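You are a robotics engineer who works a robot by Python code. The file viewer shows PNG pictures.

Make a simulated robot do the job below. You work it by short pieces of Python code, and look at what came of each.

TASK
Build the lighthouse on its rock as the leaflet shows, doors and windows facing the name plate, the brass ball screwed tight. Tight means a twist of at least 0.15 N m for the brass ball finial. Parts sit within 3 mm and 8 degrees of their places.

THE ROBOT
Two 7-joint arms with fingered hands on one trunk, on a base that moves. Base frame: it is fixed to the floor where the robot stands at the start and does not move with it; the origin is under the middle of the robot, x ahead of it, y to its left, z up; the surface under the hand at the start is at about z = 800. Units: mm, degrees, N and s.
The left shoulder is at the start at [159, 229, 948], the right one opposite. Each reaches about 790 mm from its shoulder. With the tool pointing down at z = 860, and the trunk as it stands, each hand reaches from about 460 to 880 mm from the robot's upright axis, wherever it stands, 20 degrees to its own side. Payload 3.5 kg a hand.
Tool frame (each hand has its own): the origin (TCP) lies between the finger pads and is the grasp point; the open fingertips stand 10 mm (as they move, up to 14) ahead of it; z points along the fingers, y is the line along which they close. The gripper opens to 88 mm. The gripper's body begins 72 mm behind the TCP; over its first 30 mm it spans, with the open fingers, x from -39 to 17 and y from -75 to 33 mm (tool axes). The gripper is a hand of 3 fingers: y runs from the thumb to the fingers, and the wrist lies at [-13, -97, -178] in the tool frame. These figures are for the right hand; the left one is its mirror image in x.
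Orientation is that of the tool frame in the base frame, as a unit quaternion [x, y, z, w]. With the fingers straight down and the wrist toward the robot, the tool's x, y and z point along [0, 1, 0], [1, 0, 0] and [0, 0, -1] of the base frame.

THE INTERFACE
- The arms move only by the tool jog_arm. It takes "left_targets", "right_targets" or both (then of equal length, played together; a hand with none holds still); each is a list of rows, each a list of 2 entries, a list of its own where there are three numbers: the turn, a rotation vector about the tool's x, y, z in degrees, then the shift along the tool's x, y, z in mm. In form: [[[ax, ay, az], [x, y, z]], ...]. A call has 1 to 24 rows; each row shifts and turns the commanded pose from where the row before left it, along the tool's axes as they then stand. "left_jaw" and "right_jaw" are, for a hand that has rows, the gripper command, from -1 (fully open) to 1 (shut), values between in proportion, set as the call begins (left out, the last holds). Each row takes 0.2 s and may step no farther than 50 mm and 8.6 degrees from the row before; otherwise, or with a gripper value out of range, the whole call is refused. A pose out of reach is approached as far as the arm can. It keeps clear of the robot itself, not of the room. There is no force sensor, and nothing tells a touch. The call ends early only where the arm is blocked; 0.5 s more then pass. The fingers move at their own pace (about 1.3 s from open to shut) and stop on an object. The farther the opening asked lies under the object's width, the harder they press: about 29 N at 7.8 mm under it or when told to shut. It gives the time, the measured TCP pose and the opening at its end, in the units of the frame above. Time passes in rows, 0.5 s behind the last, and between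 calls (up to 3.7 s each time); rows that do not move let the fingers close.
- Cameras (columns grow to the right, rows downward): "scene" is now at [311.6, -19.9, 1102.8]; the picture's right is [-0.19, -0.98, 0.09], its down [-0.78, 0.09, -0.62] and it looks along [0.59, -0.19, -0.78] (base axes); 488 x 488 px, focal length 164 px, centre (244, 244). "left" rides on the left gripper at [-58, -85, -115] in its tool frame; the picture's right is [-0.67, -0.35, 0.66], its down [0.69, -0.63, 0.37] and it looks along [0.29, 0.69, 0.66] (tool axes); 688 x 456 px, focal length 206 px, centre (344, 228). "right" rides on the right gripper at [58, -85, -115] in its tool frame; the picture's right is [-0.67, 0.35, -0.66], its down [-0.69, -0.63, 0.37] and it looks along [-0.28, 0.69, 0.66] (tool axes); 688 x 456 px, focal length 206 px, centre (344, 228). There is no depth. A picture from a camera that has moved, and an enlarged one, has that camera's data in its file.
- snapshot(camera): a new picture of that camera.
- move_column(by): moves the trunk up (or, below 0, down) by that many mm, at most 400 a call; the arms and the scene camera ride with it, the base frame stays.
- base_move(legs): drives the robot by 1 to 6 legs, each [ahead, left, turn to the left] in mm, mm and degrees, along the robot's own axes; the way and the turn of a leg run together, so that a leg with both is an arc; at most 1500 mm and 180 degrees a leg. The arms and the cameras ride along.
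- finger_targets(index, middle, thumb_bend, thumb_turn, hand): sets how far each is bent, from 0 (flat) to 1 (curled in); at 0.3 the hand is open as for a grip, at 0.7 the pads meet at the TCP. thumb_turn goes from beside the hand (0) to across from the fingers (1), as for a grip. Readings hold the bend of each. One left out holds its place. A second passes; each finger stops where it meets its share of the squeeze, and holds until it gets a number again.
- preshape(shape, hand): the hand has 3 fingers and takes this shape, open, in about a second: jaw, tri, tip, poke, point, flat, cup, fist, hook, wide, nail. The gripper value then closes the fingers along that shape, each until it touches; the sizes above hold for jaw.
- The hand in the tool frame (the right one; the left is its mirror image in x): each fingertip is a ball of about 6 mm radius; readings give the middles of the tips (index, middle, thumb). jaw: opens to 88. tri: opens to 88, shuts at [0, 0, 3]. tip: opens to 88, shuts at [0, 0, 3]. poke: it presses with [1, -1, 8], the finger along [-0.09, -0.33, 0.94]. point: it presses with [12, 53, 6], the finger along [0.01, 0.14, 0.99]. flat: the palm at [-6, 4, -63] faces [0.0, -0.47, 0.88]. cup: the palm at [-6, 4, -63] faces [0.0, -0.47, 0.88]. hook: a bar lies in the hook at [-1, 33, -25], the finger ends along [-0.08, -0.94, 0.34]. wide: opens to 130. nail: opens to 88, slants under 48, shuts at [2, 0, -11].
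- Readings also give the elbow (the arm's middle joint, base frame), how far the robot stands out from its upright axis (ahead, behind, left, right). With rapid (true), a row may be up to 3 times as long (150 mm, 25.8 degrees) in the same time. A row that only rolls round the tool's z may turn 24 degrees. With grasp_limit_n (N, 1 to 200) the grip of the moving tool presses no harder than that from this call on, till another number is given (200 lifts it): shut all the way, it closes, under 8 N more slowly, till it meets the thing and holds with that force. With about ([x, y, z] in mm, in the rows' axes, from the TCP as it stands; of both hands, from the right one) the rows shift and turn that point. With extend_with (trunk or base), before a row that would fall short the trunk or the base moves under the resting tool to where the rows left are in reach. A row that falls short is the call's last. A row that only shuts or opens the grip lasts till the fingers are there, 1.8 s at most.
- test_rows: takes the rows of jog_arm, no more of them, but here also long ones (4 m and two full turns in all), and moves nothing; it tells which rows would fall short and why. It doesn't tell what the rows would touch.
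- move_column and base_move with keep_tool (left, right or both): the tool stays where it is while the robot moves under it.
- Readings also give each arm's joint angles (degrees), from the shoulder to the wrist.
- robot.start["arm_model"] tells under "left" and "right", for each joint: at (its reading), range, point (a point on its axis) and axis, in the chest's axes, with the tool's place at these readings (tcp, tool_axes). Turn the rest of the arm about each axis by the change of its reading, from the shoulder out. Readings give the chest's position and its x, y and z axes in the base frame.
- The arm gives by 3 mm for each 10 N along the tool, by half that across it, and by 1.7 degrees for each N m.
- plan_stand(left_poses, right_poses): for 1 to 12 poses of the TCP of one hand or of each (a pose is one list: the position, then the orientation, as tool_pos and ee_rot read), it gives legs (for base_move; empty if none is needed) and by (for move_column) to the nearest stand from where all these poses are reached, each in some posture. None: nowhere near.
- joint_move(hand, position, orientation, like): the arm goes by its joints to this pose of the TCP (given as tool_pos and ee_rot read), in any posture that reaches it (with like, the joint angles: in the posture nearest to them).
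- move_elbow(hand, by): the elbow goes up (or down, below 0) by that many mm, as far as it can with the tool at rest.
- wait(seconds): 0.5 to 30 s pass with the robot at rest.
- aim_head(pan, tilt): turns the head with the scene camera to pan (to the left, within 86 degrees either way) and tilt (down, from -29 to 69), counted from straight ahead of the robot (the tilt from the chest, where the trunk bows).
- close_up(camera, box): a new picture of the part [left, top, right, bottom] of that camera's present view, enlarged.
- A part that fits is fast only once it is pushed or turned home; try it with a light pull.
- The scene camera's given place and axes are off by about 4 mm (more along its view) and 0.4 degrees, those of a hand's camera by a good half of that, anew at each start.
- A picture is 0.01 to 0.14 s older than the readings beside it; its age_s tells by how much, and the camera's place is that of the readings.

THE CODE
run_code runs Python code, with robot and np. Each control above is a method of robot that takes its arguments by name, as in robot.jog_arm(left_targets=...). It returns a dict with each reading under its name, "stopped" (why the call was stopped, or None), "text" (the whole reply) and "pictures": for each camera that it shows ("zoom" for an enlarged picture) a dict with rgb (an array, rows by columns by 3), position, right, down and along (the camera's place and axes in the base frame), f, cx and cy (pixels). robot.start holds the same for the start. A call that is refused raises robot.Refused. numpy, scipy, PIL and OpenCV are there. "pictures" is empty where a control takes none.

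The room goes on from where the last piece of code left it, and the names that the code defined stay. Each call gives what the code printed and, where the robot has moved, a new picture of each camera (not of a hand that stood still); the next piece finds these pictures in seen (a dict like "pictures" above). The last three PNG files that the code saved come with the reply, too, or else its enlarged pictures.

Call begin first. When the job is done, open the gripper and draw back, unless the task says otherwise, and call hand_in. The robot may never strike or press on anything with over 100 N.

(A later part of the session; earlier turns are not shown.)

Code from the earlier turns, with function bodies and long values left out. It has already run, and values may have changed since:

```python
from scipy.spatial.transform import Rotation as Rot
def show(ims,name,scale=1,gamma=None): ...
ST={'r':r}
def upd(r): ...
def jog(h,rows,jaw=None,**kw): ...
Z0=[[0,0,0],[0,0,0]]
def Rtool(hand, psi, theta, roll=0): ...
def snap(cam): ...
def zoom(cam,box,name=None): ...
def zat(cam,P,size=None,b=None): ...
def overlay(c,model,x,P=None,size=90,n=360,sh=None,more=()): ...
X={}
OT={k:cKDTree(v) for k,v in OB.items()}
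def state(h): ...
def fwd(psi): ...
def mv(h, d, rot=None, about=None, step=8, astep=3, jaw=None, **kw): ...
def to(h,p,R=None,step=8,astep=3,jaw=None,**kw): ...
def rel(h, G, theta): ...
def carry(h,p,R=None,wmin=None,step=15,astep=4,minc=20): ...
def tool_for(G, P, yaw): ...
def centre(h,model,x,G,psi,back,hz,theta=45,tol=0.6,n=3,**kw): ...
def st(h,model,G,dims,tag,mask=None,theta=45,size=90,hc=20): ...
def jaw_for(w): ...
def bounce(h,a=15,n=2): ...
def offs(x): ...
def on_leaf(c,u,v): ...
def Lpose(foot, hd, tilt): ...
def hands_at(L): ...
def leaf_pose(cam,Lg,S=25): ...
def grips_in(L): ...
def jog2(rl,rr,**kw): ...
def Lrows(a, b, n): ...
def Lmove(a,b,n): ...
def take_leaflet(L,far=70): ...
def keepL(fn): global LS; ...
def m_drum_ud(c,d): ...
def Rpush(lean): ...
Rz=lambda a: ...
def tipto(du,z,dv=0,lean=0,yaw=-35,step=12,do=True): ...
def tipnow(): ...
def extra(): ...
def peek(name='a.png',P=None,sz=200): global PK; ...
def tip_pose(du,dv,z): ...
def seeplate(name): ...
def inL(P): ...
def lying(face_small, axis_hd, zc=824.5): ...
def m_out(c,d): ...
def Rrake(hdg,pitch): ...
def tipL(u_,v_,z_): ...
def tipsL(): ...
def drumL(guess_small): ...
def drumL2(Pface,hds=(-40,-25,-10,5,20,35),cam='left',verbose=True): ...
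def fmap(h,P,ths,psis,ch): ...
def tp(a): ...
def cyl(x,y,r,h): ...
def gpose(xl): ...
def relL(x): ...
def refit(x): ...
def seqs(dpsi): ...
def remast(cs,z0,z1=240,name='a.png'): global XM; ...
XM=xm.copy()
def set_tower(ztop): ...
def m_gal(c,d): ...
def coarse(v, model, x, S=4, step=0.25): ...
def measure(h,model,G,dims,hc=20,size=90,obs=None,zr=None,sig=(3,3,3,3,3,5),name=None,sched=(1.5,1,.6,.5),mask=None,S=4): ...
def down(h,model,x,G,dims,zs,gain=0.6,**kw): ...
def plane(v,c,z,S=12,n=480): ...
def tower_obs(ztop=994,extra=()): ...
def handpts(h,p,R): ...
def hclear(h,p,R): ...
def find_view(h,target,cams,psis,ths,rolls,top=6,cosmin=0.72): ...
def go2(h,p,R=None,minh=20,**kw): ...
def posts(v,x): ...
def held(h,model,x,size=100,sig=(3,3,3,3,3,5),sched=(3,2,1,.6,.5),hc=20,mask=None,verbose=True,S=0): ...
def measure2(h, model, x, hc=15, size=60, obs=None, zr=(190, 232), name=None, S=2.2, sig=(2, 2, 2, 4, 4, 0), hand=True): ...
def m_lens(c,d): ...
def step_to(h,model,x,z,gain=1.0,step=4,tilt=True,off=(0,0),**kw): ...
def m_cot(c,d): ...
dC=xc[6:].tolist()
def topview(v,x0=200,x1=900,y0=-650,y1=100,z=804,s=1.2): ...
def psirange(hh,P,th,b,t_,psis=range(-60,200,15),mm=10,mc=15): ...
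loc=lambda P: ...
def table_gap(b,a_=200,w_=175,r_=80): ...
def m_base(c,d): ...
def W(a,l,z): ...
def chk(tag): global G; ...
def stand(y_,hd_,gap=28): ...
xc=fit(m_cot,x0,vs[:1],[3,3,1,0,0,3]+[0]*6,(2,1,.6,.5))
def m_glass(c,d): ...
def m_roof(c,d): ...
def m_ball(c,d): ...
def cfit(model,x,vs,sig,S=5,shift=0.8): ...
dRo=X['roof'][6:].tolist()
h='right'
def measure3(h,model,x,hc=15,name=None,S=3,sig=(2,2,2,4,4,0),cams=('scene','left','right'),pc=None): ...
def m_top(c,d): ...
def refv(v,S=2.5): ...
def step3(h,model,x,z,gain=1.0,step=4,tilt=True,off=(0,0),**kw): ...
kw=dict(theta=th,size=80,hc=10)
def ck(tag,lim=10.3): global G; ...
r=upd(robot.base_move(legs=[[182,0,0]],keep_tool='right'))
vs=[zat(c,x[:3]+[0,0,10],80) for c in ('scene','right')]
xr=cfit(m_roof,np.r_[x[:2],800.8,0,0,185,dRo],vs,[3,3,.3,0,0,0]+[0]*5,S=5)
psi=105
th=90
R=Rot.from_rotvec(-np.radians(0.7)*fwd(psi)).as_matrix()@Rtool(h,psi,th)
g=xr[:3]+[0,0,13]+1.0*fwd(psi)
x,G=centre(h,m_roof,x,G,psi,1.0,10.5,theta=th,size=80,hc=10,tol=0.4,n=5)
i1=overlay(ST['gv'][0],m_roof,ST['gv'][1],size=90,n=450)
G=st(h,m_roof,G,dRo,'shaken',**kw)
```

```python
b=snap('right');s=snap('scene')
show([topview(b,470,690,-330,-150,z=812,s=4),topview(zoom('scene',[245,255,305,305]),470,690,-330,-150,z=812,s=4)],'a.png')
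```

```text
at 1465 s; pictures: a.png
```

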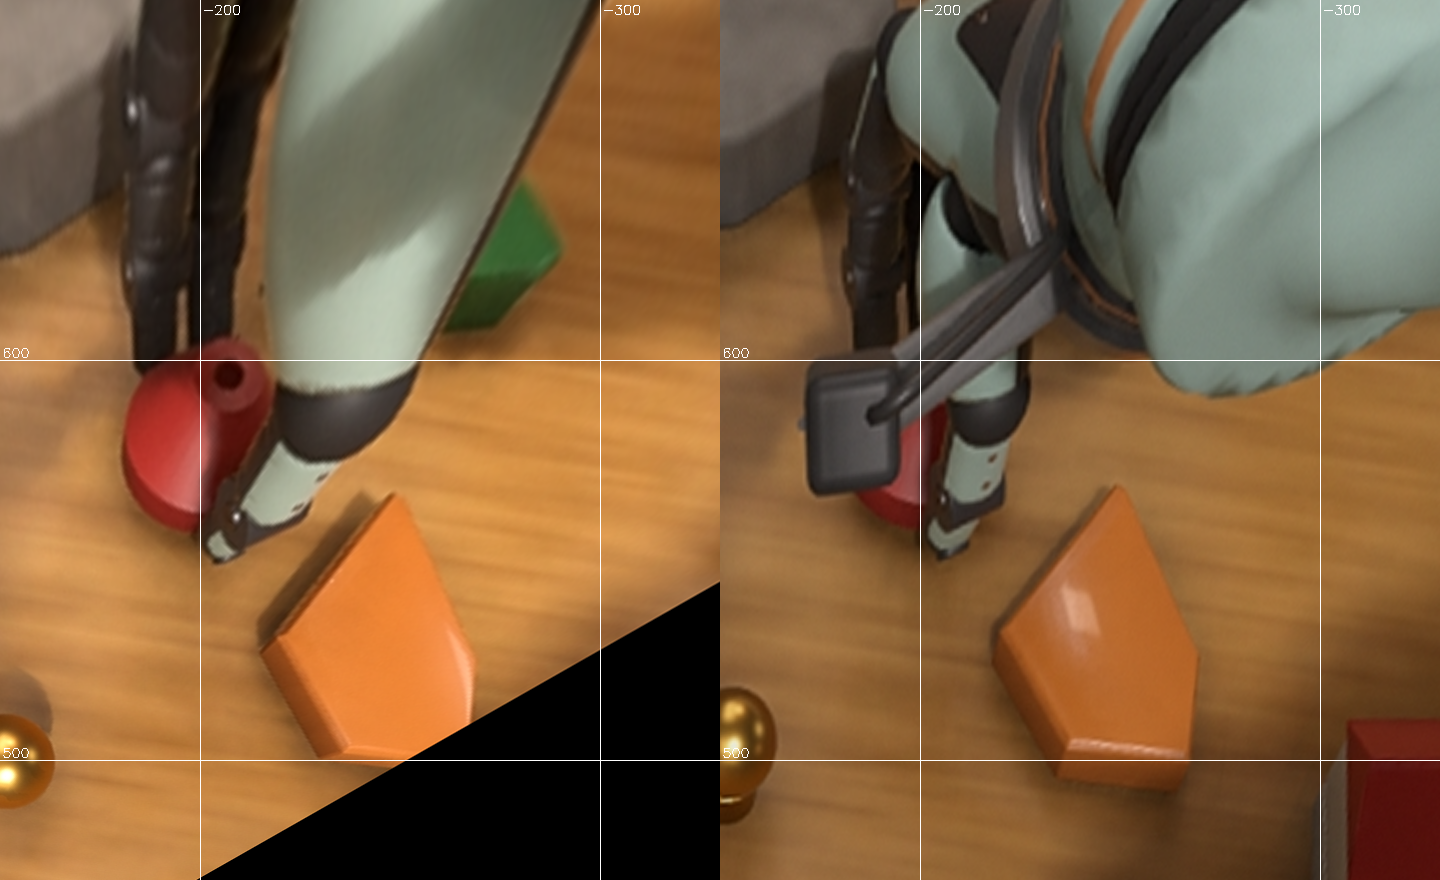

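```python
yw=ST['gv'][1][5];OTc=OT.pop('cottage')
carry(h,*tool_for(G,[575,-215,825],yw),step=8,minc=15)
carry(h,*tool_for(G,[530,-275,850],yw-3),step=12,minc=15)
carry(h,*tool_for(G,[xc[0],xc[1],850],yw-8),step=12,minc=15);G=st(h,m_roof,G,dRo,'over',**kw);x=ST['gv'][1]
v=zat(h,xc[:3]+[0,0,40],120)
xc2=cfit(m_cot,np.r_[xc[:2],799.5,0,0,180,dC],[v],[3,3,2,0,0,2]+[0]*6,S=5,shift=0.01)
x2=cfit(m_roof,x,[v],[2,2,2,1,1,0]+[0]*5,S=2,shift=0.01)
print('roof minus ridge',x2[:3]-xc2[:3]-[0,0,43.25],ST['r']['right_joint angles'])
show([overlay(v,m_roof,x2,x2[:3]-[0,0,10],120,600,more=[(m_cot,xc2)])],'a.png',1,0.7)
```

```text
right at [ 576.8 -212.1  836.3] err [0.2 0.6 1.1] [-0.1 -0.1 -0.1] w 34.4 q [34.8, 85.7, -53.1, 113.0, 52.6, -61.6, 96.0] (60, 'leaflet')
right at [ 531.6 -273.8  858.6] err [-0.1 -1.  -1.5] [0.1 0.1 0.2] w 35.3 q [24.7, 101.9, -51.2, 126.0, 46.4, -54.6, 107.3] (101, 'gems')
right at [ 478.4 -326.5  860.9] err [-0.4  0.6  0.7] [0.1 0.2 0. ] w 35.3 q [15.6, 113.9, -55.2, 136.2, 30.3, -51.7, 128.7] (96, 'gems')
over t 1469.7 w 35.3 rel [-1.6 -2.2  9.9] z 850.3 tilt [-0.1  0.9] yaw 177.1 inl [82] [[4.9, 22.2, 3.6], [-9.1, 23.1, 2.7], [0.6, -26.6, 2.2]]
[476.5, -328.91, 799.9, 0.0, 0.0, 180.25, 18.85, 25.74, 27.76, 20.59, 27.2, 43.25] sd [0.12, 0.07, 0.24, 0.14] inl [70] of 116 rms 0.08
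[475.51, -328.19, 850.14, -0.03, 1.17, 177.1, 20.88, 7.76, 7.91, 21.84, 3.47] sd [0.21, 0.1, 0.23, 0.27, 0.25] inl [89] of 126 rms 0.09
roof minus ridge [-1.   0.7  7. ] [15.6, 113.9, -55.2, 136.2, 30.3, -51.7, 128.7]
at 1470 s; pictures: scene, right, a.png
```

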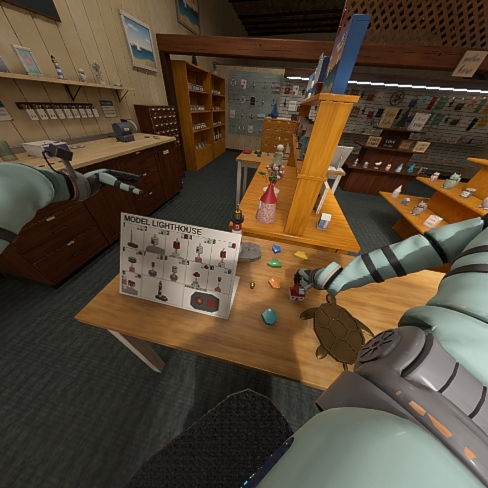

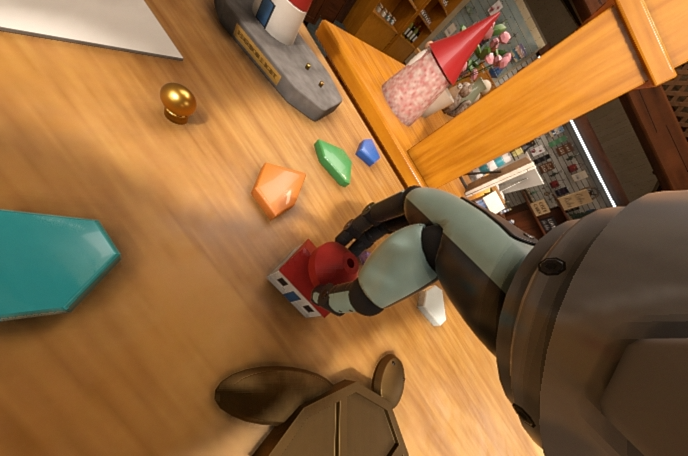

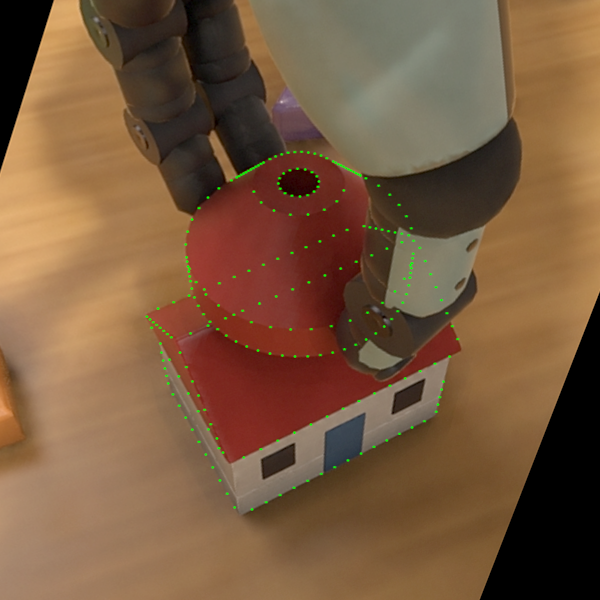

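```python
mv(h,[1,0,-6.5],step=2.5);G=st(h,m_roof,G,dRo,'touch',**kw)
for i in range(7):
    mv(h,[0,0,-1.1],step=1.1);G=st(h,m_roof,G,dRo,f'press{i}',**kw);x=ST['gv'][1]
    if rel(h,G,th)[2]<7.3 or np.hypot(x[3],x[4])>5: break
i1=overlay(ST['gv'][0],m_roof,ST['gv'][1],size=90,n=450)
mv(h,[0,0,8],step=2.5);G=st(h,m_roof,G,dRo,'up',**kw)
show([i1,overlay(ST['gv'][0],m_roof,ST['gv'][1],size=90,n=450)],'a.png',1,0.7)
```

```text
touch t 1470.5 w 34.3 rel [-2.  -2.1 10.1] z 842.7 tilt [-0.2  0.4] yaw 177.1 inl [86] [[4.9, 22.2, 3.6], [-8.8, 23.1, 2.8], [-0.2, -25.8, 3.1]]
press0 t 1471.0 w 34.3 rel [-2.1 -1.9 10.2] z 843.0 tilt [0.  0.3] yaw 177.1 inl [93] [[4.9, 22.2, 3.6], [-8.8, 23.1, 2.8], [-0.2, -25.8, 3.1]]
press1 t 1471.5 w 34.3 rel [-2.1 -1.7 10. ] z 842.4 tilt [-0.1  0.2] yaw 177.1 inl [92] [[4.9, 22.2, 3.6], [-8.8, 23.1, 2.8], [-1.4, -25.8, 3.0]]
press2 t 1472.2 w 35.0 rel [-3.1 -2.1  8.4] z 842.1 tilt [-0.2  0.7] yaw 177.1 inl [87] [[5.3, 21.6, 4.1], [-8.8, 23.1, 2.8], [0.0, -25.9, 2.0]]
press3 t 1472.8 w 35.1 rel [-3.5 -2.   8. ] z 842.0 tilt [-0.1  1.2] yaw 177.1 inl [79] [[5.3, 21.6, 4.1], [-8.8, 23.1, 2.8], [0.0, -25.9, 2.0]]
press4 t 1473.2 w 35.1 rel [-3.7 -2.3  7.1] z 842.1 tilt [-0.2  0.1] yaw 177.1 inl [83] [[4.6, 21.1, 3.7], [-8.8, 23.1, 2.8], [0.0, -25.9, 2.0]]
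up t 1474.3 w 35.1 rel [-4.  -2.8  6.3] z 849.4 tilt [-0.6  1.5] yaw 177.0 inl [80] [[4.6, 21.1, 3.7], [-8.8, 23.1, 2.8], [0.0, -25.9, 2.0]]
at 1474 s; pictures: scene, right, a.png
```

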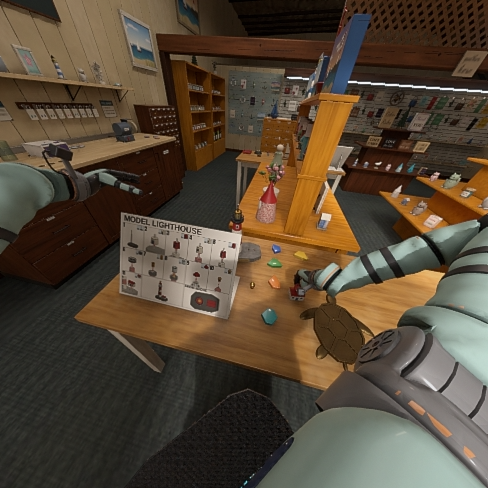

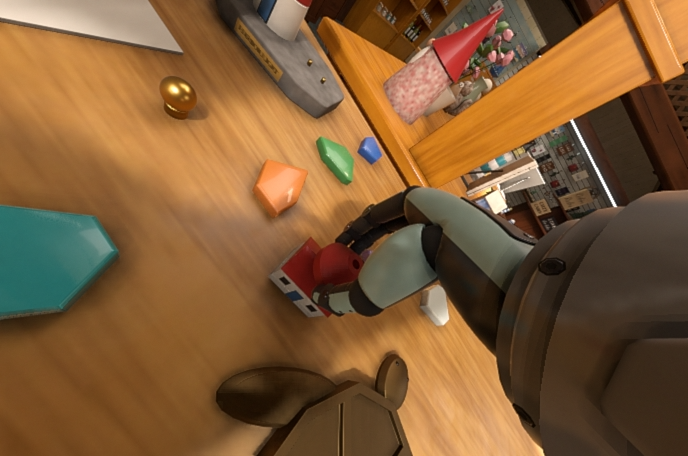

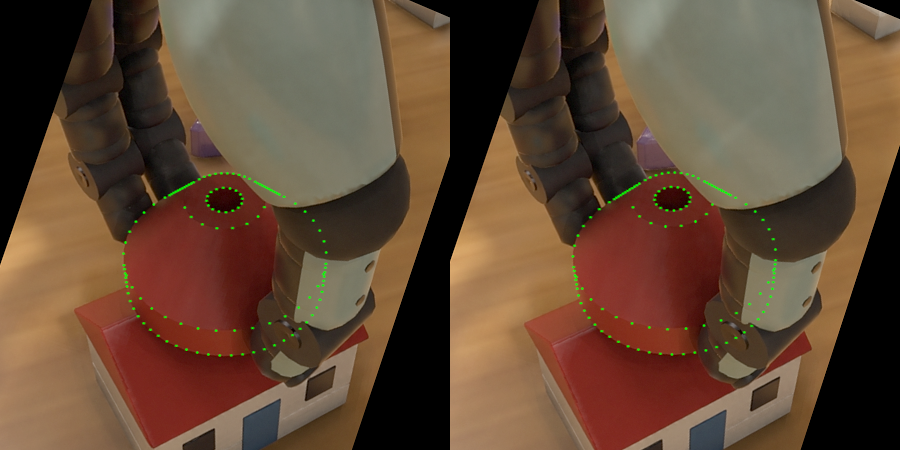

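```python
OT['cottage']=OTc;yw=ST['gv'][1][5]
to(h,*tool_for(G,[560,-318,850],yw),step=10)
to(h,*tool_for(G,[560,-318,806],yw),step=8);G=st(h,m_roof,G,dRo,'low',**kw);print(ST['r']['right_bend'])
i1=overlay(ST['gv'][0],m_roof,ST['gv'][1],size=90,n=450)
jog(h,[Z0]*4,jaw=jaw_for(31.5),grasp_limit_n=5);G=st(h,m_roof,G,dRo,'set',**kw);print(ST['r']['right_bend'])
show([i1,overlay(ST['gv'][0],m_roof,ST['gv'][1],size=90,n=450)],'a.png',1,0.7)
```

```text
right at [ 562.7 -314.8  857.1] err [ 0.5 -1.1  0.7] [-0.1 -0.1  0.2] w 34.0 q [21.3, 104.7, -51.2, 119.7, 43.1, -47.2, 108.9] (66, 'cottage')
right at [ 563.5 -313.6  812.6] err [1.3 0.1 0.1] [-0.  -0.2 -0.5] w 34.0 q [19.0, 96.9, -52.0, 115.0, 36.8, -48.7, 111.1] (22, 'cottage')
low t 1478.1 w 34.0 rel [-4.5 -2.5  7.1] z 804.0 tilt [ 0.8 -0.7] yaw 176.6 inl [90] [[4.6, 21.1, 3.7], [-8.8, 23.1, 2.8], [-1.1, -25.4, 2.9]]
[0.56, 0.55, 0.53, 1.0]
set t 1479.0 w 33.8 rel [-4.2 -2.3  6.6] z 804.5 tilt [ 0.2 -0.6] yaw 176.6 inl [91] [[5.6, 20.7, 3.3], [-8.8, 23.1, 2.8], [0.1, -24.7, 2.0]]
[0.56, 0.55, 0.54, 1.0]
at 1479 s; pictures: scene, right, a.png
```

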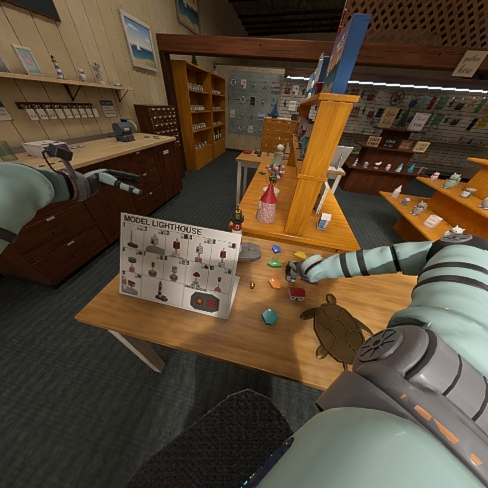

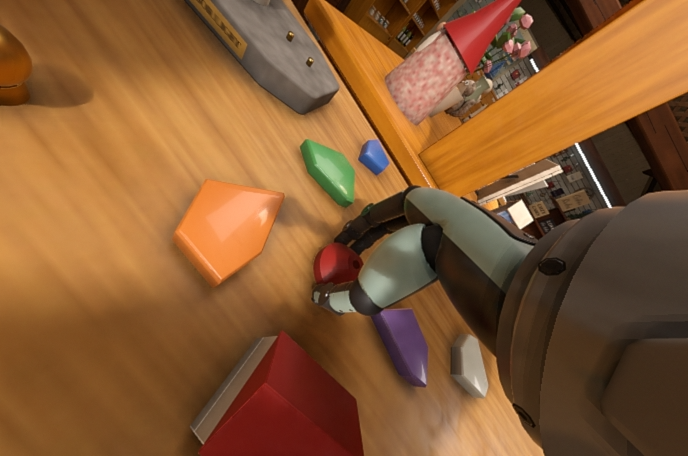

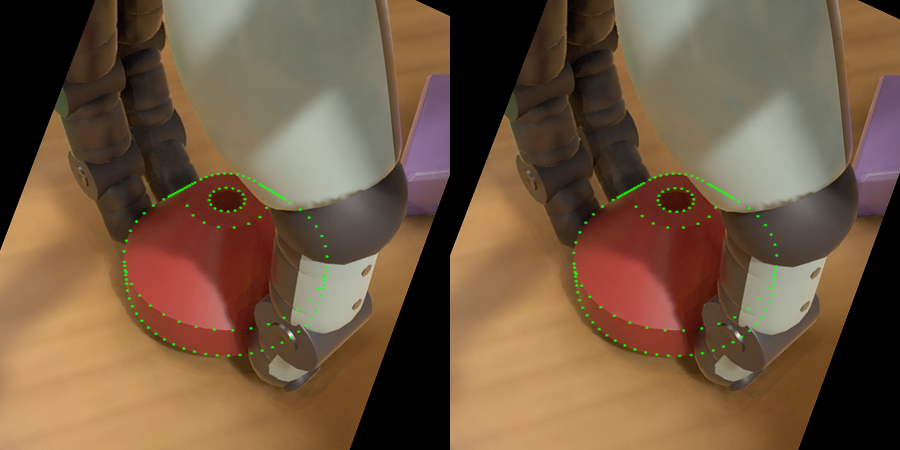

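```python
mv(h,[0,0,14],step=5)
jog(h,[[[0,0,0],d] for d in [[10,0,0],[0,0,0],[-10,0,0],[0,0,0]]*2+[[0,8,0],[0,0,0],[0,-8,0],[0,0,0]]*2]+[[[0,0,5],[0,0,0]],[[0,0,-5],[0,0,0]]]*2);G=st(h,m_roof,G,dRo,'side',**kw)
bounce(h,10,3);G=st(h,m_roof,G,dRo,'bounced',**kw)
upd(robot.wait(seconds=5));G=st(h,m_roof,G,dRo,'waited',**kw)
show([overlay(ST['gv'][0],m_roof,ST['gv'][1],size=90,n=450)],'a.png',1,0.7)
```

```text
side t 1484.4 w 33.9 rel [-4.6 -2.6  6.7] z 819.9 tilt [ 0.5 -0.5] yaw 176.8 inl [83] [[4.6, 19.7, 2.3], [-9.2, 22.6, 2.9], [0.0, -26.3, 1.3]]
bounced t 1487.3 w 33.9 rel [-4.7 -2.7  6.6] z 819.9 tilt [ 0.5 -0.5] yaw 176.8 inl [83] [[4.6, 19.7, 2.3], [-9.2, 22.6, 2.9], [-0.1, -25.1, 1.9]]
waited t 1492.3 w 33.8 rel [-5.  -2.6  6.6] z 819.8 tilt [ 0.6 -0.4] yaw 176.8 inl [83] [[4.6, 19.7, 2.3], [-9.2, 22.6, 2.9], [0.1, -26.0, 1.8]]
at 1492 s; pictures: scene, right, a.png
```

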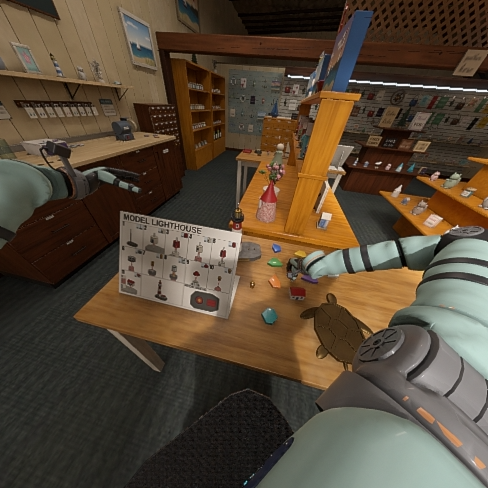

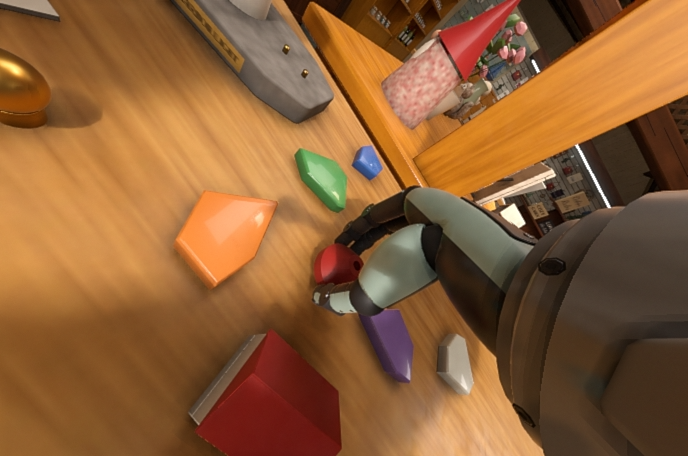

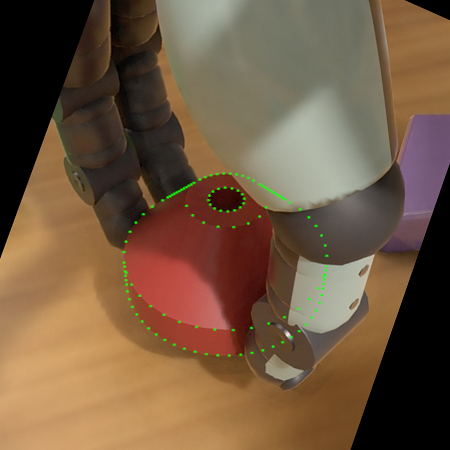

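```python
yw=ST['gv'][1][5];OT['cottage']=OTc
carry(h,*tool_for(G,[620,-230,900],yw+4),step=18,minc=15);G=st(h,m_roof,G,dRo,'a',**kw)
assert rel(h,G,th)[0]>-7.5 and ST['r']['right_gripper_width']>30
carry(h,*tool_for(G,[672,-140,1060],yw+10),step=20)
carry(h,*tool_for(G,[684,-100,1082],yw+12),step=15)
carry(h,*tool_for(G,[XM[0],XM[1],1080],yw+13),step=12);G=st(h,m_roof,G,dRo,'over',**kw)
x=measure3(h,m_roof,ST['gv'][1],hc=11,name='a.png',S=4)
```

```text
right at [ 622.  -224.9  907.3] err [ 0.5 -0.3  0.7] [ 0.3 -0.3 -0.2] w 33.8 q [42.9, 92.1, -51.2, 109.7, 67.3, -63.8, 89.6] (60, 'leaflet')
a t 1494.4 w 33.8 rel [-5.1 -2.5  6.8] z 899.4 tilt [ 0.6 -0.4] yaw -179.4 inl [88] [[4.6, 19.7, 2.3], [-9.2, 22.6, 2.9], [0.0, -24.7, 2.2]]
right at [ 673.1 -135.1 1067.2] err [ 0.3 -0.9  0.4] [-0.1 -0.2  0. ] w 33.8 q [70.4, 79.6, -46.9, 91.6, 92.1, -90.4, 74.1] (95, 'mast')
right at [ 686.4  -94.3 1086.8] err [ 1.9 -0.1 -2. ] [-0.2  0.3  0.1] w 33.8 q [77.0, 71.6, -47.8, 82.7, 92.4, -94.4, 71.2] (85, 'mast')
right at [ 691.7  -60.4 1087.7] err [-0.9  0.4  1. ] [ 0.3 -0.3 -0.1] w 33.8 q [79.8, 65.9, -48.8, 77.7, 89.9, -94.5, 70.7] (74, 'mast')
over t 1499.1 w 33.8 rel [-5.4 -2.4  6.8] z 1080.3 tilt [ 0.5 -0.2] yaw -170.3 inl [83] [[4.6, 19.7, 2.3], [-9.2, 22.6, 2.9], [0.0, -24.7, 2.2]]
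off [-2.8  0.3] z 1081.3 tilt [0.7 0.7] | inl [78, 92, 80] ref [(66, [0.0, -0.4, -0.4]), (48, [-1.2, -1.4, 0.5]), (43, [-0.8, 0.2, -0.2])] d [-0.4  0.3  0.8] w 33.8 t 1499.1
at 1499 s; pictures: scene, right, a.png
```

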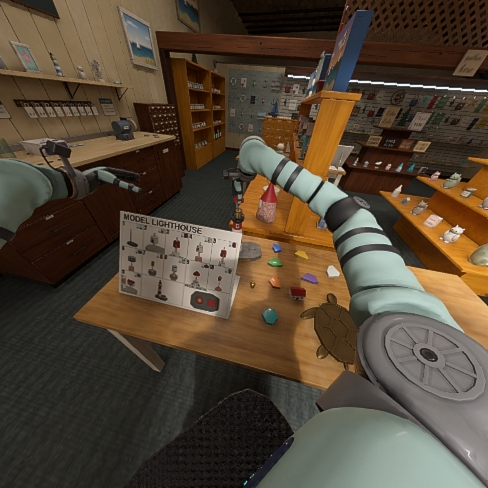

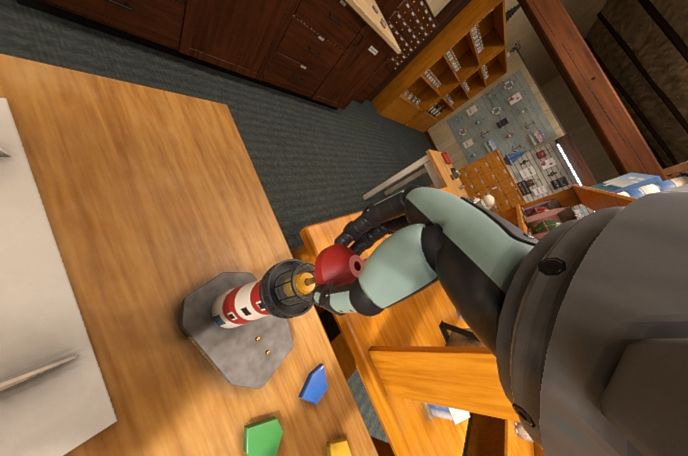

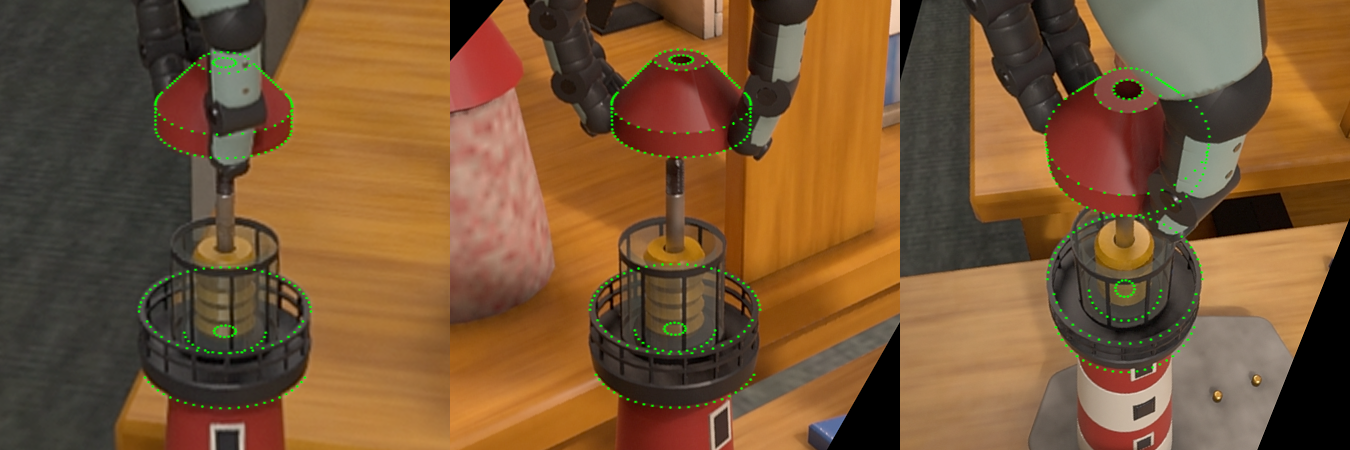

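```python
ST['rod']=(46,56)
x=step3(h,m_roof,x,1073,step=3,hc=11,S=2.5)
for i in range(3):
    if offs(x)[0]<0.7: break
    x=step3(h,m_roof,x,1072.5,step=3,gain=0.7,hc=11,S=2)
assert offs(x)[0]<0.9
G=st(h,m_roof,G,dRo,'above',**kw);G0=G
for z in (1068.5,1065.5):
    x=step3(h,m_roof,x,z,step=1.5,gain=0.5,hc=11,S=2.5,name='a.png');G=st(h,m_roof,G,dRo,'in',**kw)
    if abs(G[0][2]-G0[0][2])>1.0 or offs(x)[1]>3.5: break
```

```text
off [-0.6 -0.1] z 1073.2 tilt [0.3 0.1] | inl [71, 91, 65] ref [(69, [0.0, -0.5, -0.4]), (52, [-1.4, -2.1, 0.6]), (45, [-1.1, -1.0, -0.9])] d [-0.8  0.   0.2] w 33.8 t 1500.4
above t 1500.4 w 33.8 rel [-5.4 -2.4  6.9] z 1072.0 tilt [-0.4 -0.5] yaw -170.2 inl [80] [[4.6, 19.7, 2.3], [-9.2, 22.6, 2.9], [0.0, -24.7, 2.2]]
off [-0.5  0.4] z 1069.2 tilt [ 0.3 -0. ] | inl [80, 99, 70] ref [(66, [0.1, -0.4, -0.3]), (49, [-1.1, -1.6, 0.7]), (37, [-0.6, -1.6, 0.1])] d [-0.3  0.5  0.6] w 33.8 t 1501.3
in t 1501.3 w 33.8 rel [-5.4 -2.3  6.9] z 1067.3 tilt [-0.4 -0.5] yaw -170.2 inl [80] [[4.6, 19.7, 2.3], [-9.2, 22.6, 2.9], [0.0, -24.7, 2.2]]
off [-1.4  0.6] z 1065.8 tilt [-0.4  0.1] | inl [76, 99, 64] ref [(66, [0.1, -0.4, -0.3]), (51, [-1.4, -2.1, 0.6]), (39, [0.3, -0.2, 0.2])] d [-1.2  0.6  0.1] w 33.8 t 1502.1
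in t 1502.1 w 33.8 rel [-5.6 -2.2  7. ] z 1063.1 tilt [-0.8 -0.7] yaw -170.2 inl [80] [[4.6, 19.7, 2.3], [-9.2, 22.6, 2.9], [0.0, -24.7, 2.2]]
at 1502 s; pictures: scene, right, a.png
```

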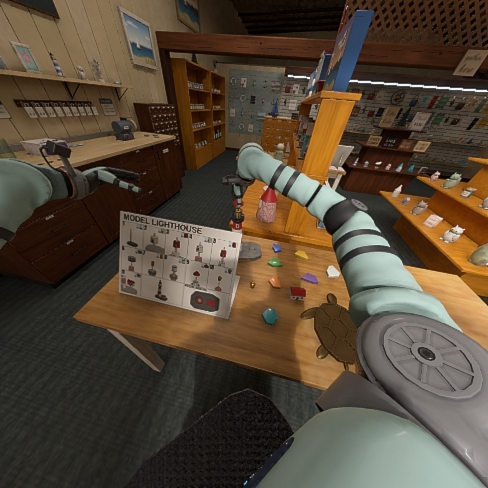

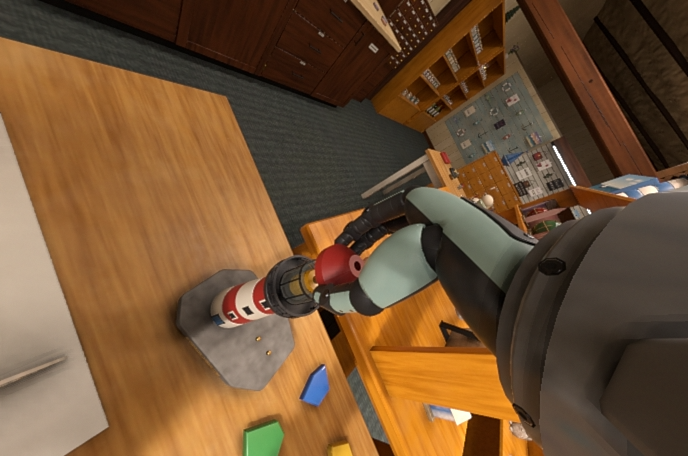

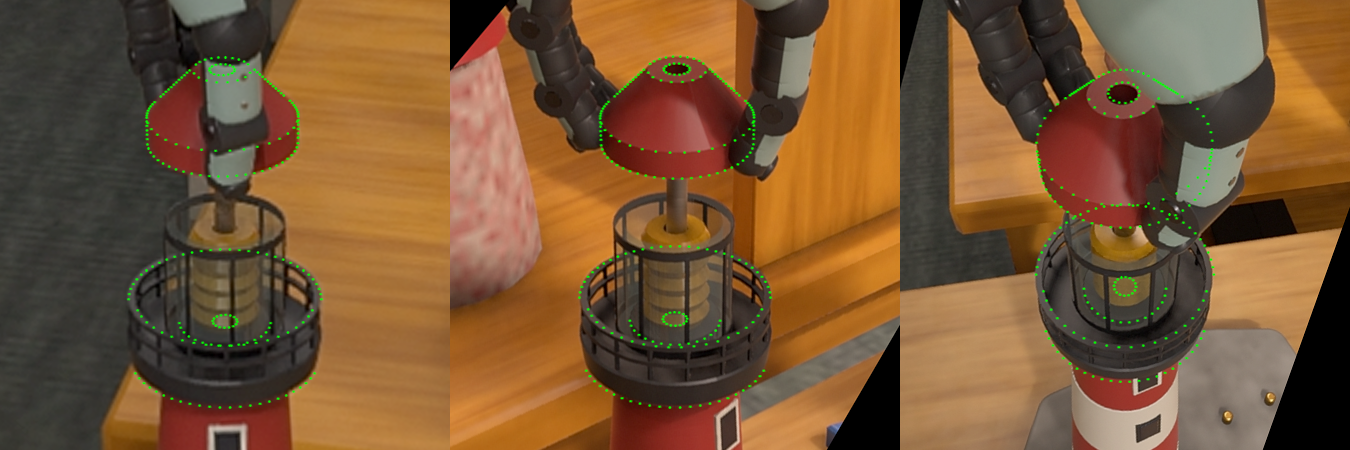

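```python
ST['rod']=None
for z in (1063,1059,1053,1046,1040):
    x=step3(h,m_roof,x,z,step=2,gain=0.6,hc=11,S=2.5,name='a.png');G=st(h,m_roof,G,dRo,'in',**kw)
    if abs(G[0][2]-G0[0][2])>1.3 or offs(x)[1]>3.5 or x[2]>z+2.2: break
```

```text
off [-0.8  0.5] z 1063.3 tilt [0.  0.3] | inl [82, 98, 59] ref [(54, [0.1, -0.4, -0.3]), (53, [-1.4, -2.1, 0.7]), (35, [-1.0, 0.0, -0.5])] d [-0.4  0.2  0.2] w 33.8 t 1502.8
in t 1502.8 w 33.8 rel [-5.5 -2.3  6.9] z 1061.1 tilt [-0.4 -0.6] yaw -170.2 inl [83] [[4.6, 19.7, 2.3], [-9.2, 22.6, 2.9], [0.0, -24.7, 2.2]]
off [-0.3  0.7] z 1058.6 tilt [-0.1  0. ] | inl [72, 97, 57] ref [(57, [0.0, -0.4, -0.5]), (56, [-1.3, -1.9, 0.5]), (40, [-1.8, -1.1, -0.5])] d [-0.3  0.5 -0.5] w 33.8 t 1503.6
in t 1503.6 w 33.8 rel [-5.5 -2.6  6.6] z 1055.7 tilt [-0.8 -1.1] yaw -170.2 inl [80] [[4.6, 19.7, 2.3], [-9.2, 22.6, 2.9], [-0.2, -25.6, 1.6]]
off [-0.2 -0. ] z 1055.0 tilt [-2.8 -0.9] | inl [81, 105, 61] ref [(51, [0.0, -0.4, -0.4]), (58, [-1.4, -2.0, 0.6]), (34, [0.4, -0.5, -0.1])] d [ 0.  -0.1  1.5] w 33.8 t 1504.4
in t 1504.4 w 33.8 rel [-6.1 -2.7  4.9] z 1052.9 tilt [-3.1 -1.7] yaw -170.2 inl [74] [[4.6, 19.7, 2.3], [-9.2, 22.6, 2.9], [-0.2, -25.6, 1.6]]
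at 1504 s; pictures: scene, right, a.png
```

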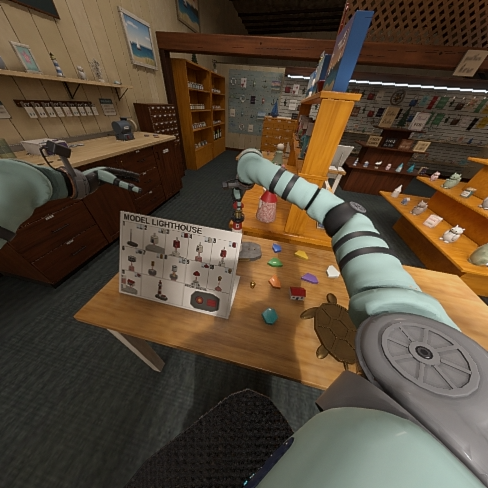

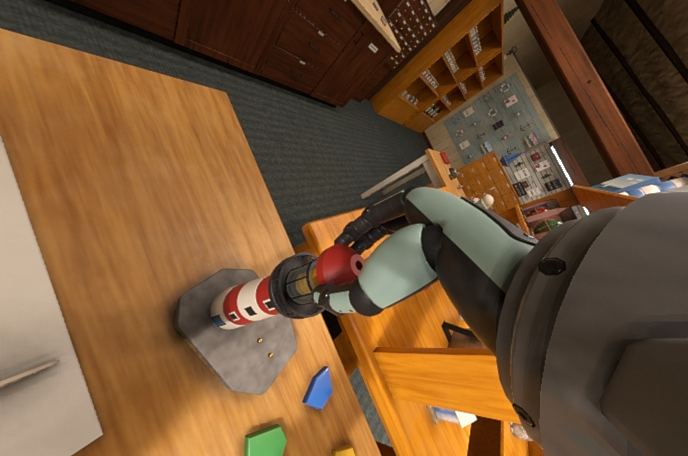

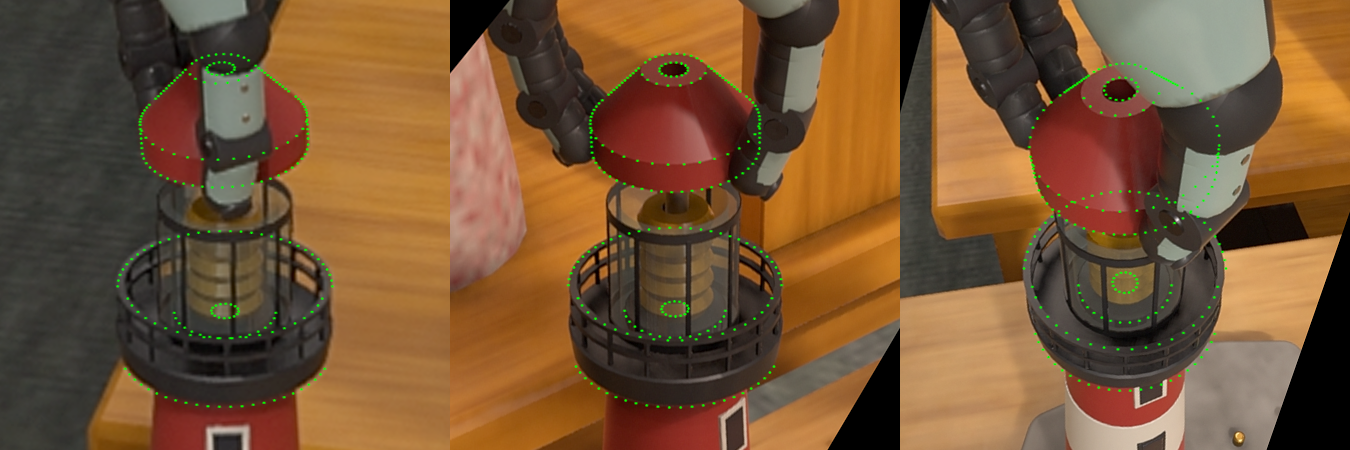

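```python
mv(h,[0,-0.6,0.8],rot=[2.5,0.8,0],about=x[:3],step=1.5,astep=1.3);xp=x.copy();xp[3:5]=0;xp[2]+=0.8
x=measure3(h,m_roof,xp,hc=11,S=2);G=st(h,m_roof,G,dRo,'in',**kw);G0=G
for z in (1052.5,1049,1045,1041):
    x=step3(h,m_roof,x,z,step=1.5,gain=0.6,hc=11,S=2.5,name='a.png',off=(0,-0.2));G=st(h,m_roof,G,dRo,'in',**kw)
    if abs(G[0][2]-G0[0][2])>1.3 or offs(x)[1]>3.5 or x[2]>z+2.2: break
```

```text
off [-0.1 -0.3] z 1054.9 tilt [ 0.7 -0.2] | inl [79, 102, 63] ref [(53, [0.0, -0.4, -0.4]), (55, [-1.5, -2.0, 0.5]), (31, [-1.0, -1.4, -0.3])] d [-0.2 -0.6 -0.8] w 33.7 t 1505.2
in t 1505.2 w 33.7 rel [-6.1 -2.8  4.9] z 1053.0 tilt [ 0.6 -0.6] yaw -170.2 inl [76] [[4.6, 19.7, 2.3], [-9.2, 22.6, 2.9], [-0.2, -25.6, 1.6]]
off [-0.6 -0.3] z 1054.5 tilt [ 0.3 -0. ] | inl [73, 103, 59] ref [(55, [0.1, -0.4, -0.3]), (58, [-1.7, -2.8, 0.6]), (40, [-1.7, -1.0, -0.2])] d [-0.5 -0.   1.8] w 33.7 t 1505.9
in t 1505.9 w 33.7 rel [-5.7 -2.9  4.6] z 1052.1 tilt [-0.1 -0.6] yaw -170.1 inl [77] [[4.6, 19.7, 2.3], [-9.2, 22.6, 2.9], [-0.2, -25.6, 1.6]]
off [-0.2 -0.4] z 1048.1 tilt [ 0.4 -0.2] | inl [74, 98, 58] ref [(43, [-1.0, -0.7, -1.7]), (57, [-1.7, -2.8, 0.7]), (33, [0.3, -1.0, 0.1])] d [-0.1 -0.1 -0.8] w 33.7 t 1507.1
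in t 1507.1 w 33.7 rel [-5.9 -2.7  4.8] z 1045.5 tilt [-0.1 -0.6] yaw -170.2 inl [73] [[4.6, 19.7, 2.3], [-9.2, 22.6, 2.9], [-0.2, -25.6, 1.6]]
off [-0.5 -0.1] z 1045.2 tilt [-0.7  0.2] | inl [70, 95, 58] ref [(49, [0.0, -0.4, -0.3]), (55, [-1.7, -2.7, 0.7]), (33, [-1.0, -1.6, -0.5])] d [-0.1  0.2 -0.2] w 33.2 t 1508.1
in t 1508.1 w 33.2 rel [-6.1 -3.   4.5] z 1042.6 tilt [-1.  -0.5] yaw -170.2 inl [72] [[4.6, 19.7, 2.3], [-9.2, 22.6, 2.9], [-0.8, -26.5, 2.4]]
off [0.2 0. ] z 1042.2 tilt [-0.4 -0.1] | inl [69, 96, 53] ref [(52, [-0.1, -0.2, -0.5]), (40, [-1.2, -2.5, 1.8]), (29, [-1.6, -0.7, -0.6])] d [ 0.3 -0.1  0.7] w 33.2 t 1509.1
in t 1509.1 w 33.2 rel [-6.1 -3.   4.5] z 1039.0 tilt [-0.3 -0.4] yaw -170.2 inl [71] [[4.6, 19.7, 2.3], [-9.2, 22.6, 2.9], [-0.8, -26.5, 2.4]]
at 1509 s; pictures: scene, right, a.png
```

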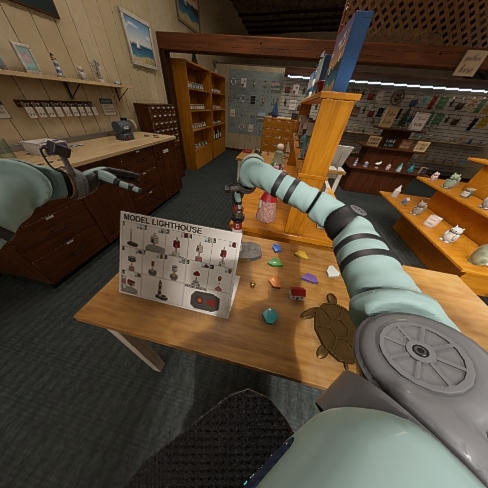

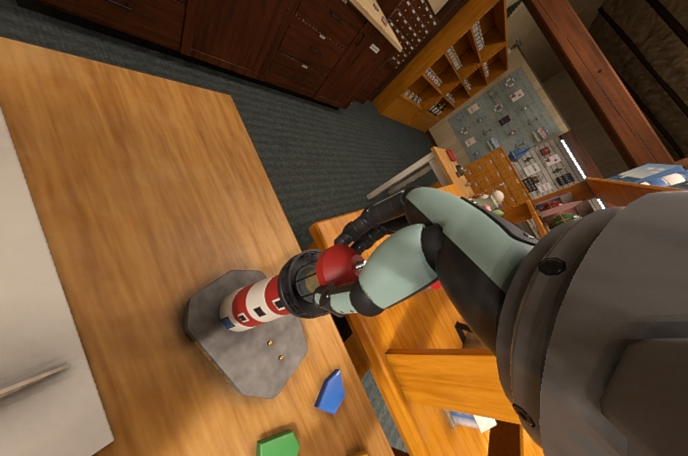

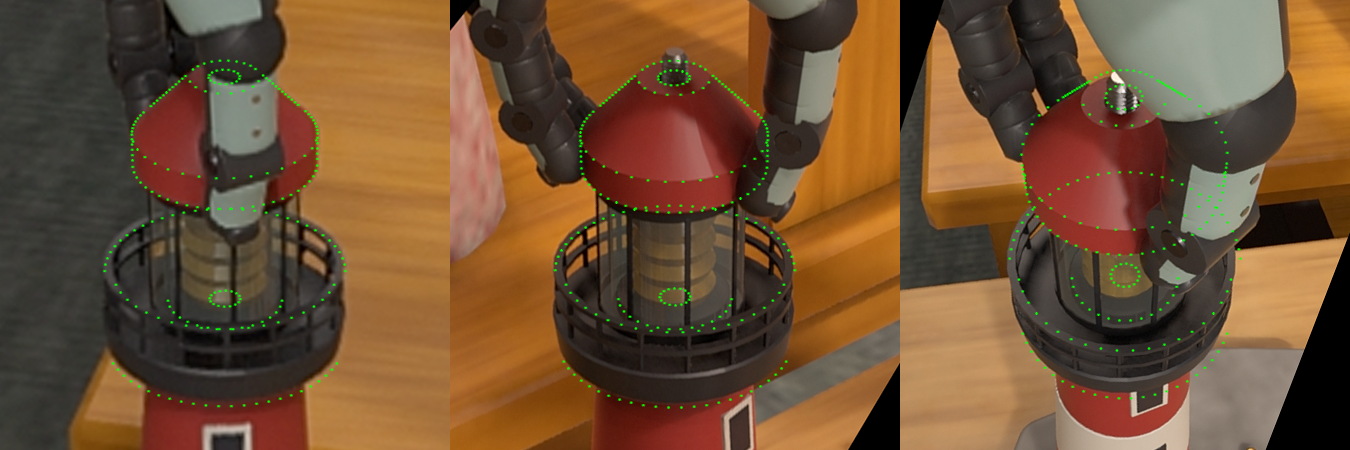

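```python
mv(h,[0,0,-3.8],step=1.5);G=st(h,m_roof,G,dRo,'down',**kw)
jog(h,[Z0],jaw=jaw_for(60));mv(h,[0,0,25],step=5);mv(h,[0,-35,35],step=12);upd(robot.wait(seconds=0.5))
x=measure3(h,m_roof,np.r_[XM[:2],1038,0,0,185,dRo],hc=11,name='a.png',S=2.5);X['roof_seated']=x
```

```text
down t 1509.9 w 33.4 rel [-6.2 -3.   3.9] z 1038.4 tilt [-0.4 -0.4] yaw -170.2 inl [75] [[4.6, 19.7, 2.3], [-9.2, 22.6, 2.9], [-0.8, -26.5, 2.4]]
off [0.1 0. ] z 1039.2 tilt [0.2 0.3] | inl [106, 114, 95] ref [(49, [-0.5, 0.7, -1.0]), (51, [-2.2, -1.9, 0.2]), (43, [-2.5, -0.1, -0.6])] d [-0.  -0.1  1.4] w 58.9 t 1514.6
at 1515 s; pictures: scene, right, a.png
```

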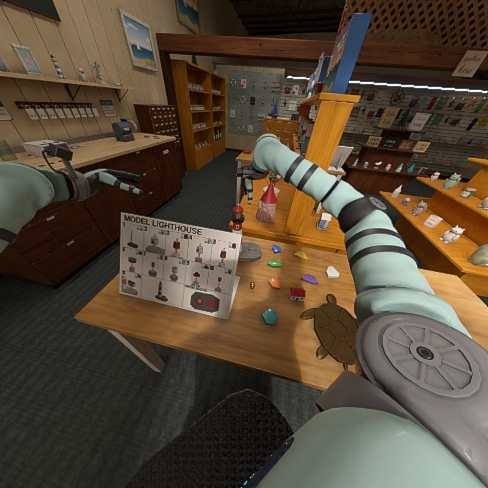

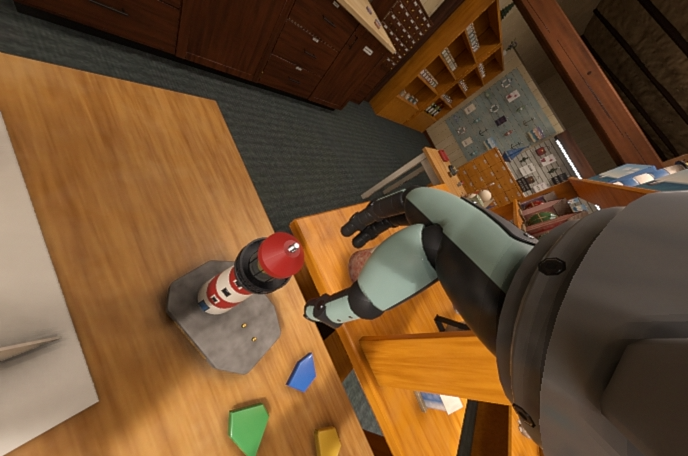

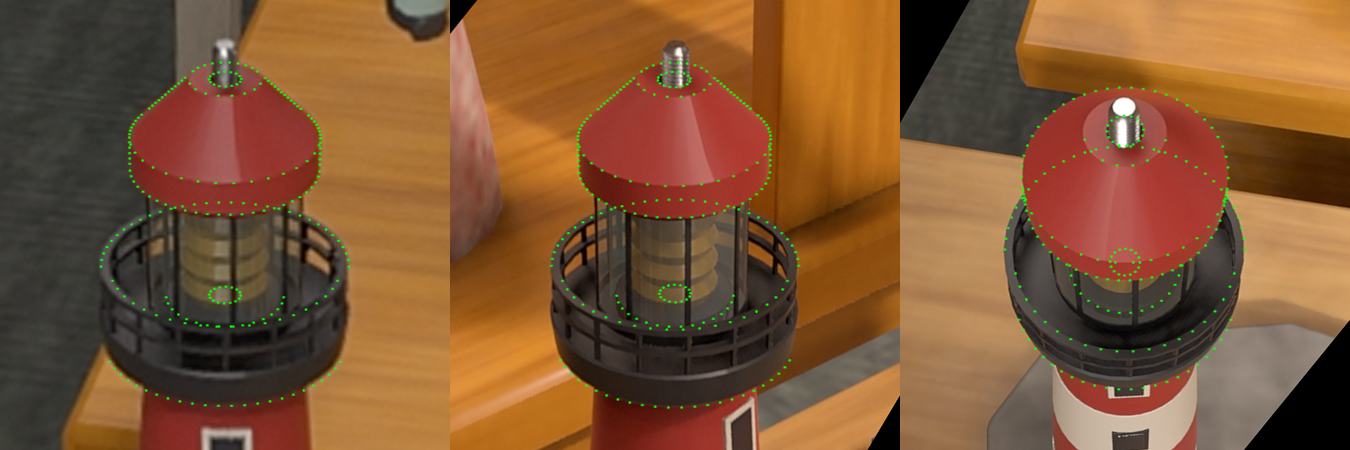

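```python
tower_obs(994,[(28,995),(28,1014),(21,1039),(21,1046),(8,1060)])
psi=130;th=89;R=Rtool(h,psi,th);OT.pop('ball');xb=X['ball'].copy();xb[5]=185
go2(h,[630,-200,1080],Rtool(h,120,88),step=25)
go2(h,[560,-200,920],R,step=20,jaw=jaw_for(44))
go2(h,xb[:3]+[0,0,55],R,step=12);upd(robot.wait(seconds=0.5))
vs=[zat(c,xb[:3]+[0,0,14],60) for c in ('scene','right')]
xb=cfit(m_ball,xb,vs,[3,3,.3,0,0,0]+[0]*4,S=4);print([(v['position']-u['position']).round(1) for v,u in zip(ST['cv'],vs)])
i0=[overlay(v,m_ball,xb,size=70,n=400) for v in ST['cv']]
to(h,xb[:3]+[0,0,19]+1.2*fwd(psi),R,step=6)
x,G,v=held(h,m_ball,xb,sig=(2,2,1.5,0,0,0),size=60,hc=14);print('rel',rel(h,G,th))
x,G=centre(h,m_ball,x,G,psi,1.2,19,theta=th,size=60,hc=14,tol=0.5,n=4)
show(i0+[overlay(zat(h,x[:3]+[0,0,14],70),m_ball,x,size=70,n=400)],'a.png',1,0.8)
```

```text
right at [ 629.1 -200.2 1080.8] err [-0.9 -0.2  0.8] rot err [-0.2 -0.6  0.1] w 58.9 q [55.7, 97.7, -38.4, 102.0, 105.2, -73.1, 51.8] elbow [374.7, -490.5, 1227.6]
   clearance (140, 'leaflet')
right at [ 559.9 -198.1  918.5] err [-0.1  1.9 -1.5] rot err [ 0.3  0.3 -0.3] w 42.5 q [34.2, 97.9, -44.1, 117.2, 76.0, -44.6, 55.0] elbow [359.2, -510.1, 1199.9]
   clearance (94, 'leaflet')
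right at [ 500.2 -154.6  855.4] err [ 0.7 -1.3 -0.5] rot err [-0.5  0.2  0.3] w 42.5 q [30.2, 84.5, -45.7, 124.5, 55.5, -57.1, 75.3] elbow [375.6, -494.8, 1127.2]
   clearance (62, 'leaflet')
[499.39, -152.1, 800.77, 0.0, 0.0, 185.0, 11.15, 18.03, 7.77, 7.0] sd [0.24, 0.13, 0.27] inl [63, 65] of 72 rms 0.09
[array([-0.,  0.,  0.]), array([ 0.2, -0.1,  0.5])]
right at [ 498.6 -152.3  821.8] err [ 0.  -1.1  2.1] [ 0.2 -0.   0.3] w 42.5 q [28.3, 80.6, -48.0, 121.5, 48.4, -54.7, 76.4] (63, 'leaflet')
[498.9, -152.87, 800.06, 0.0, 0.0, 185.0, 11.15, 18.03, 7.77, 7.0] sd [0.26, 0.05, 0.29] inl [70] of 72 rms 0.09
rel [-1.1 -0.2 21.4]
rel [-1.6  0.4 19.2]
at 1524 s; pictures: scene, right, a.png
```

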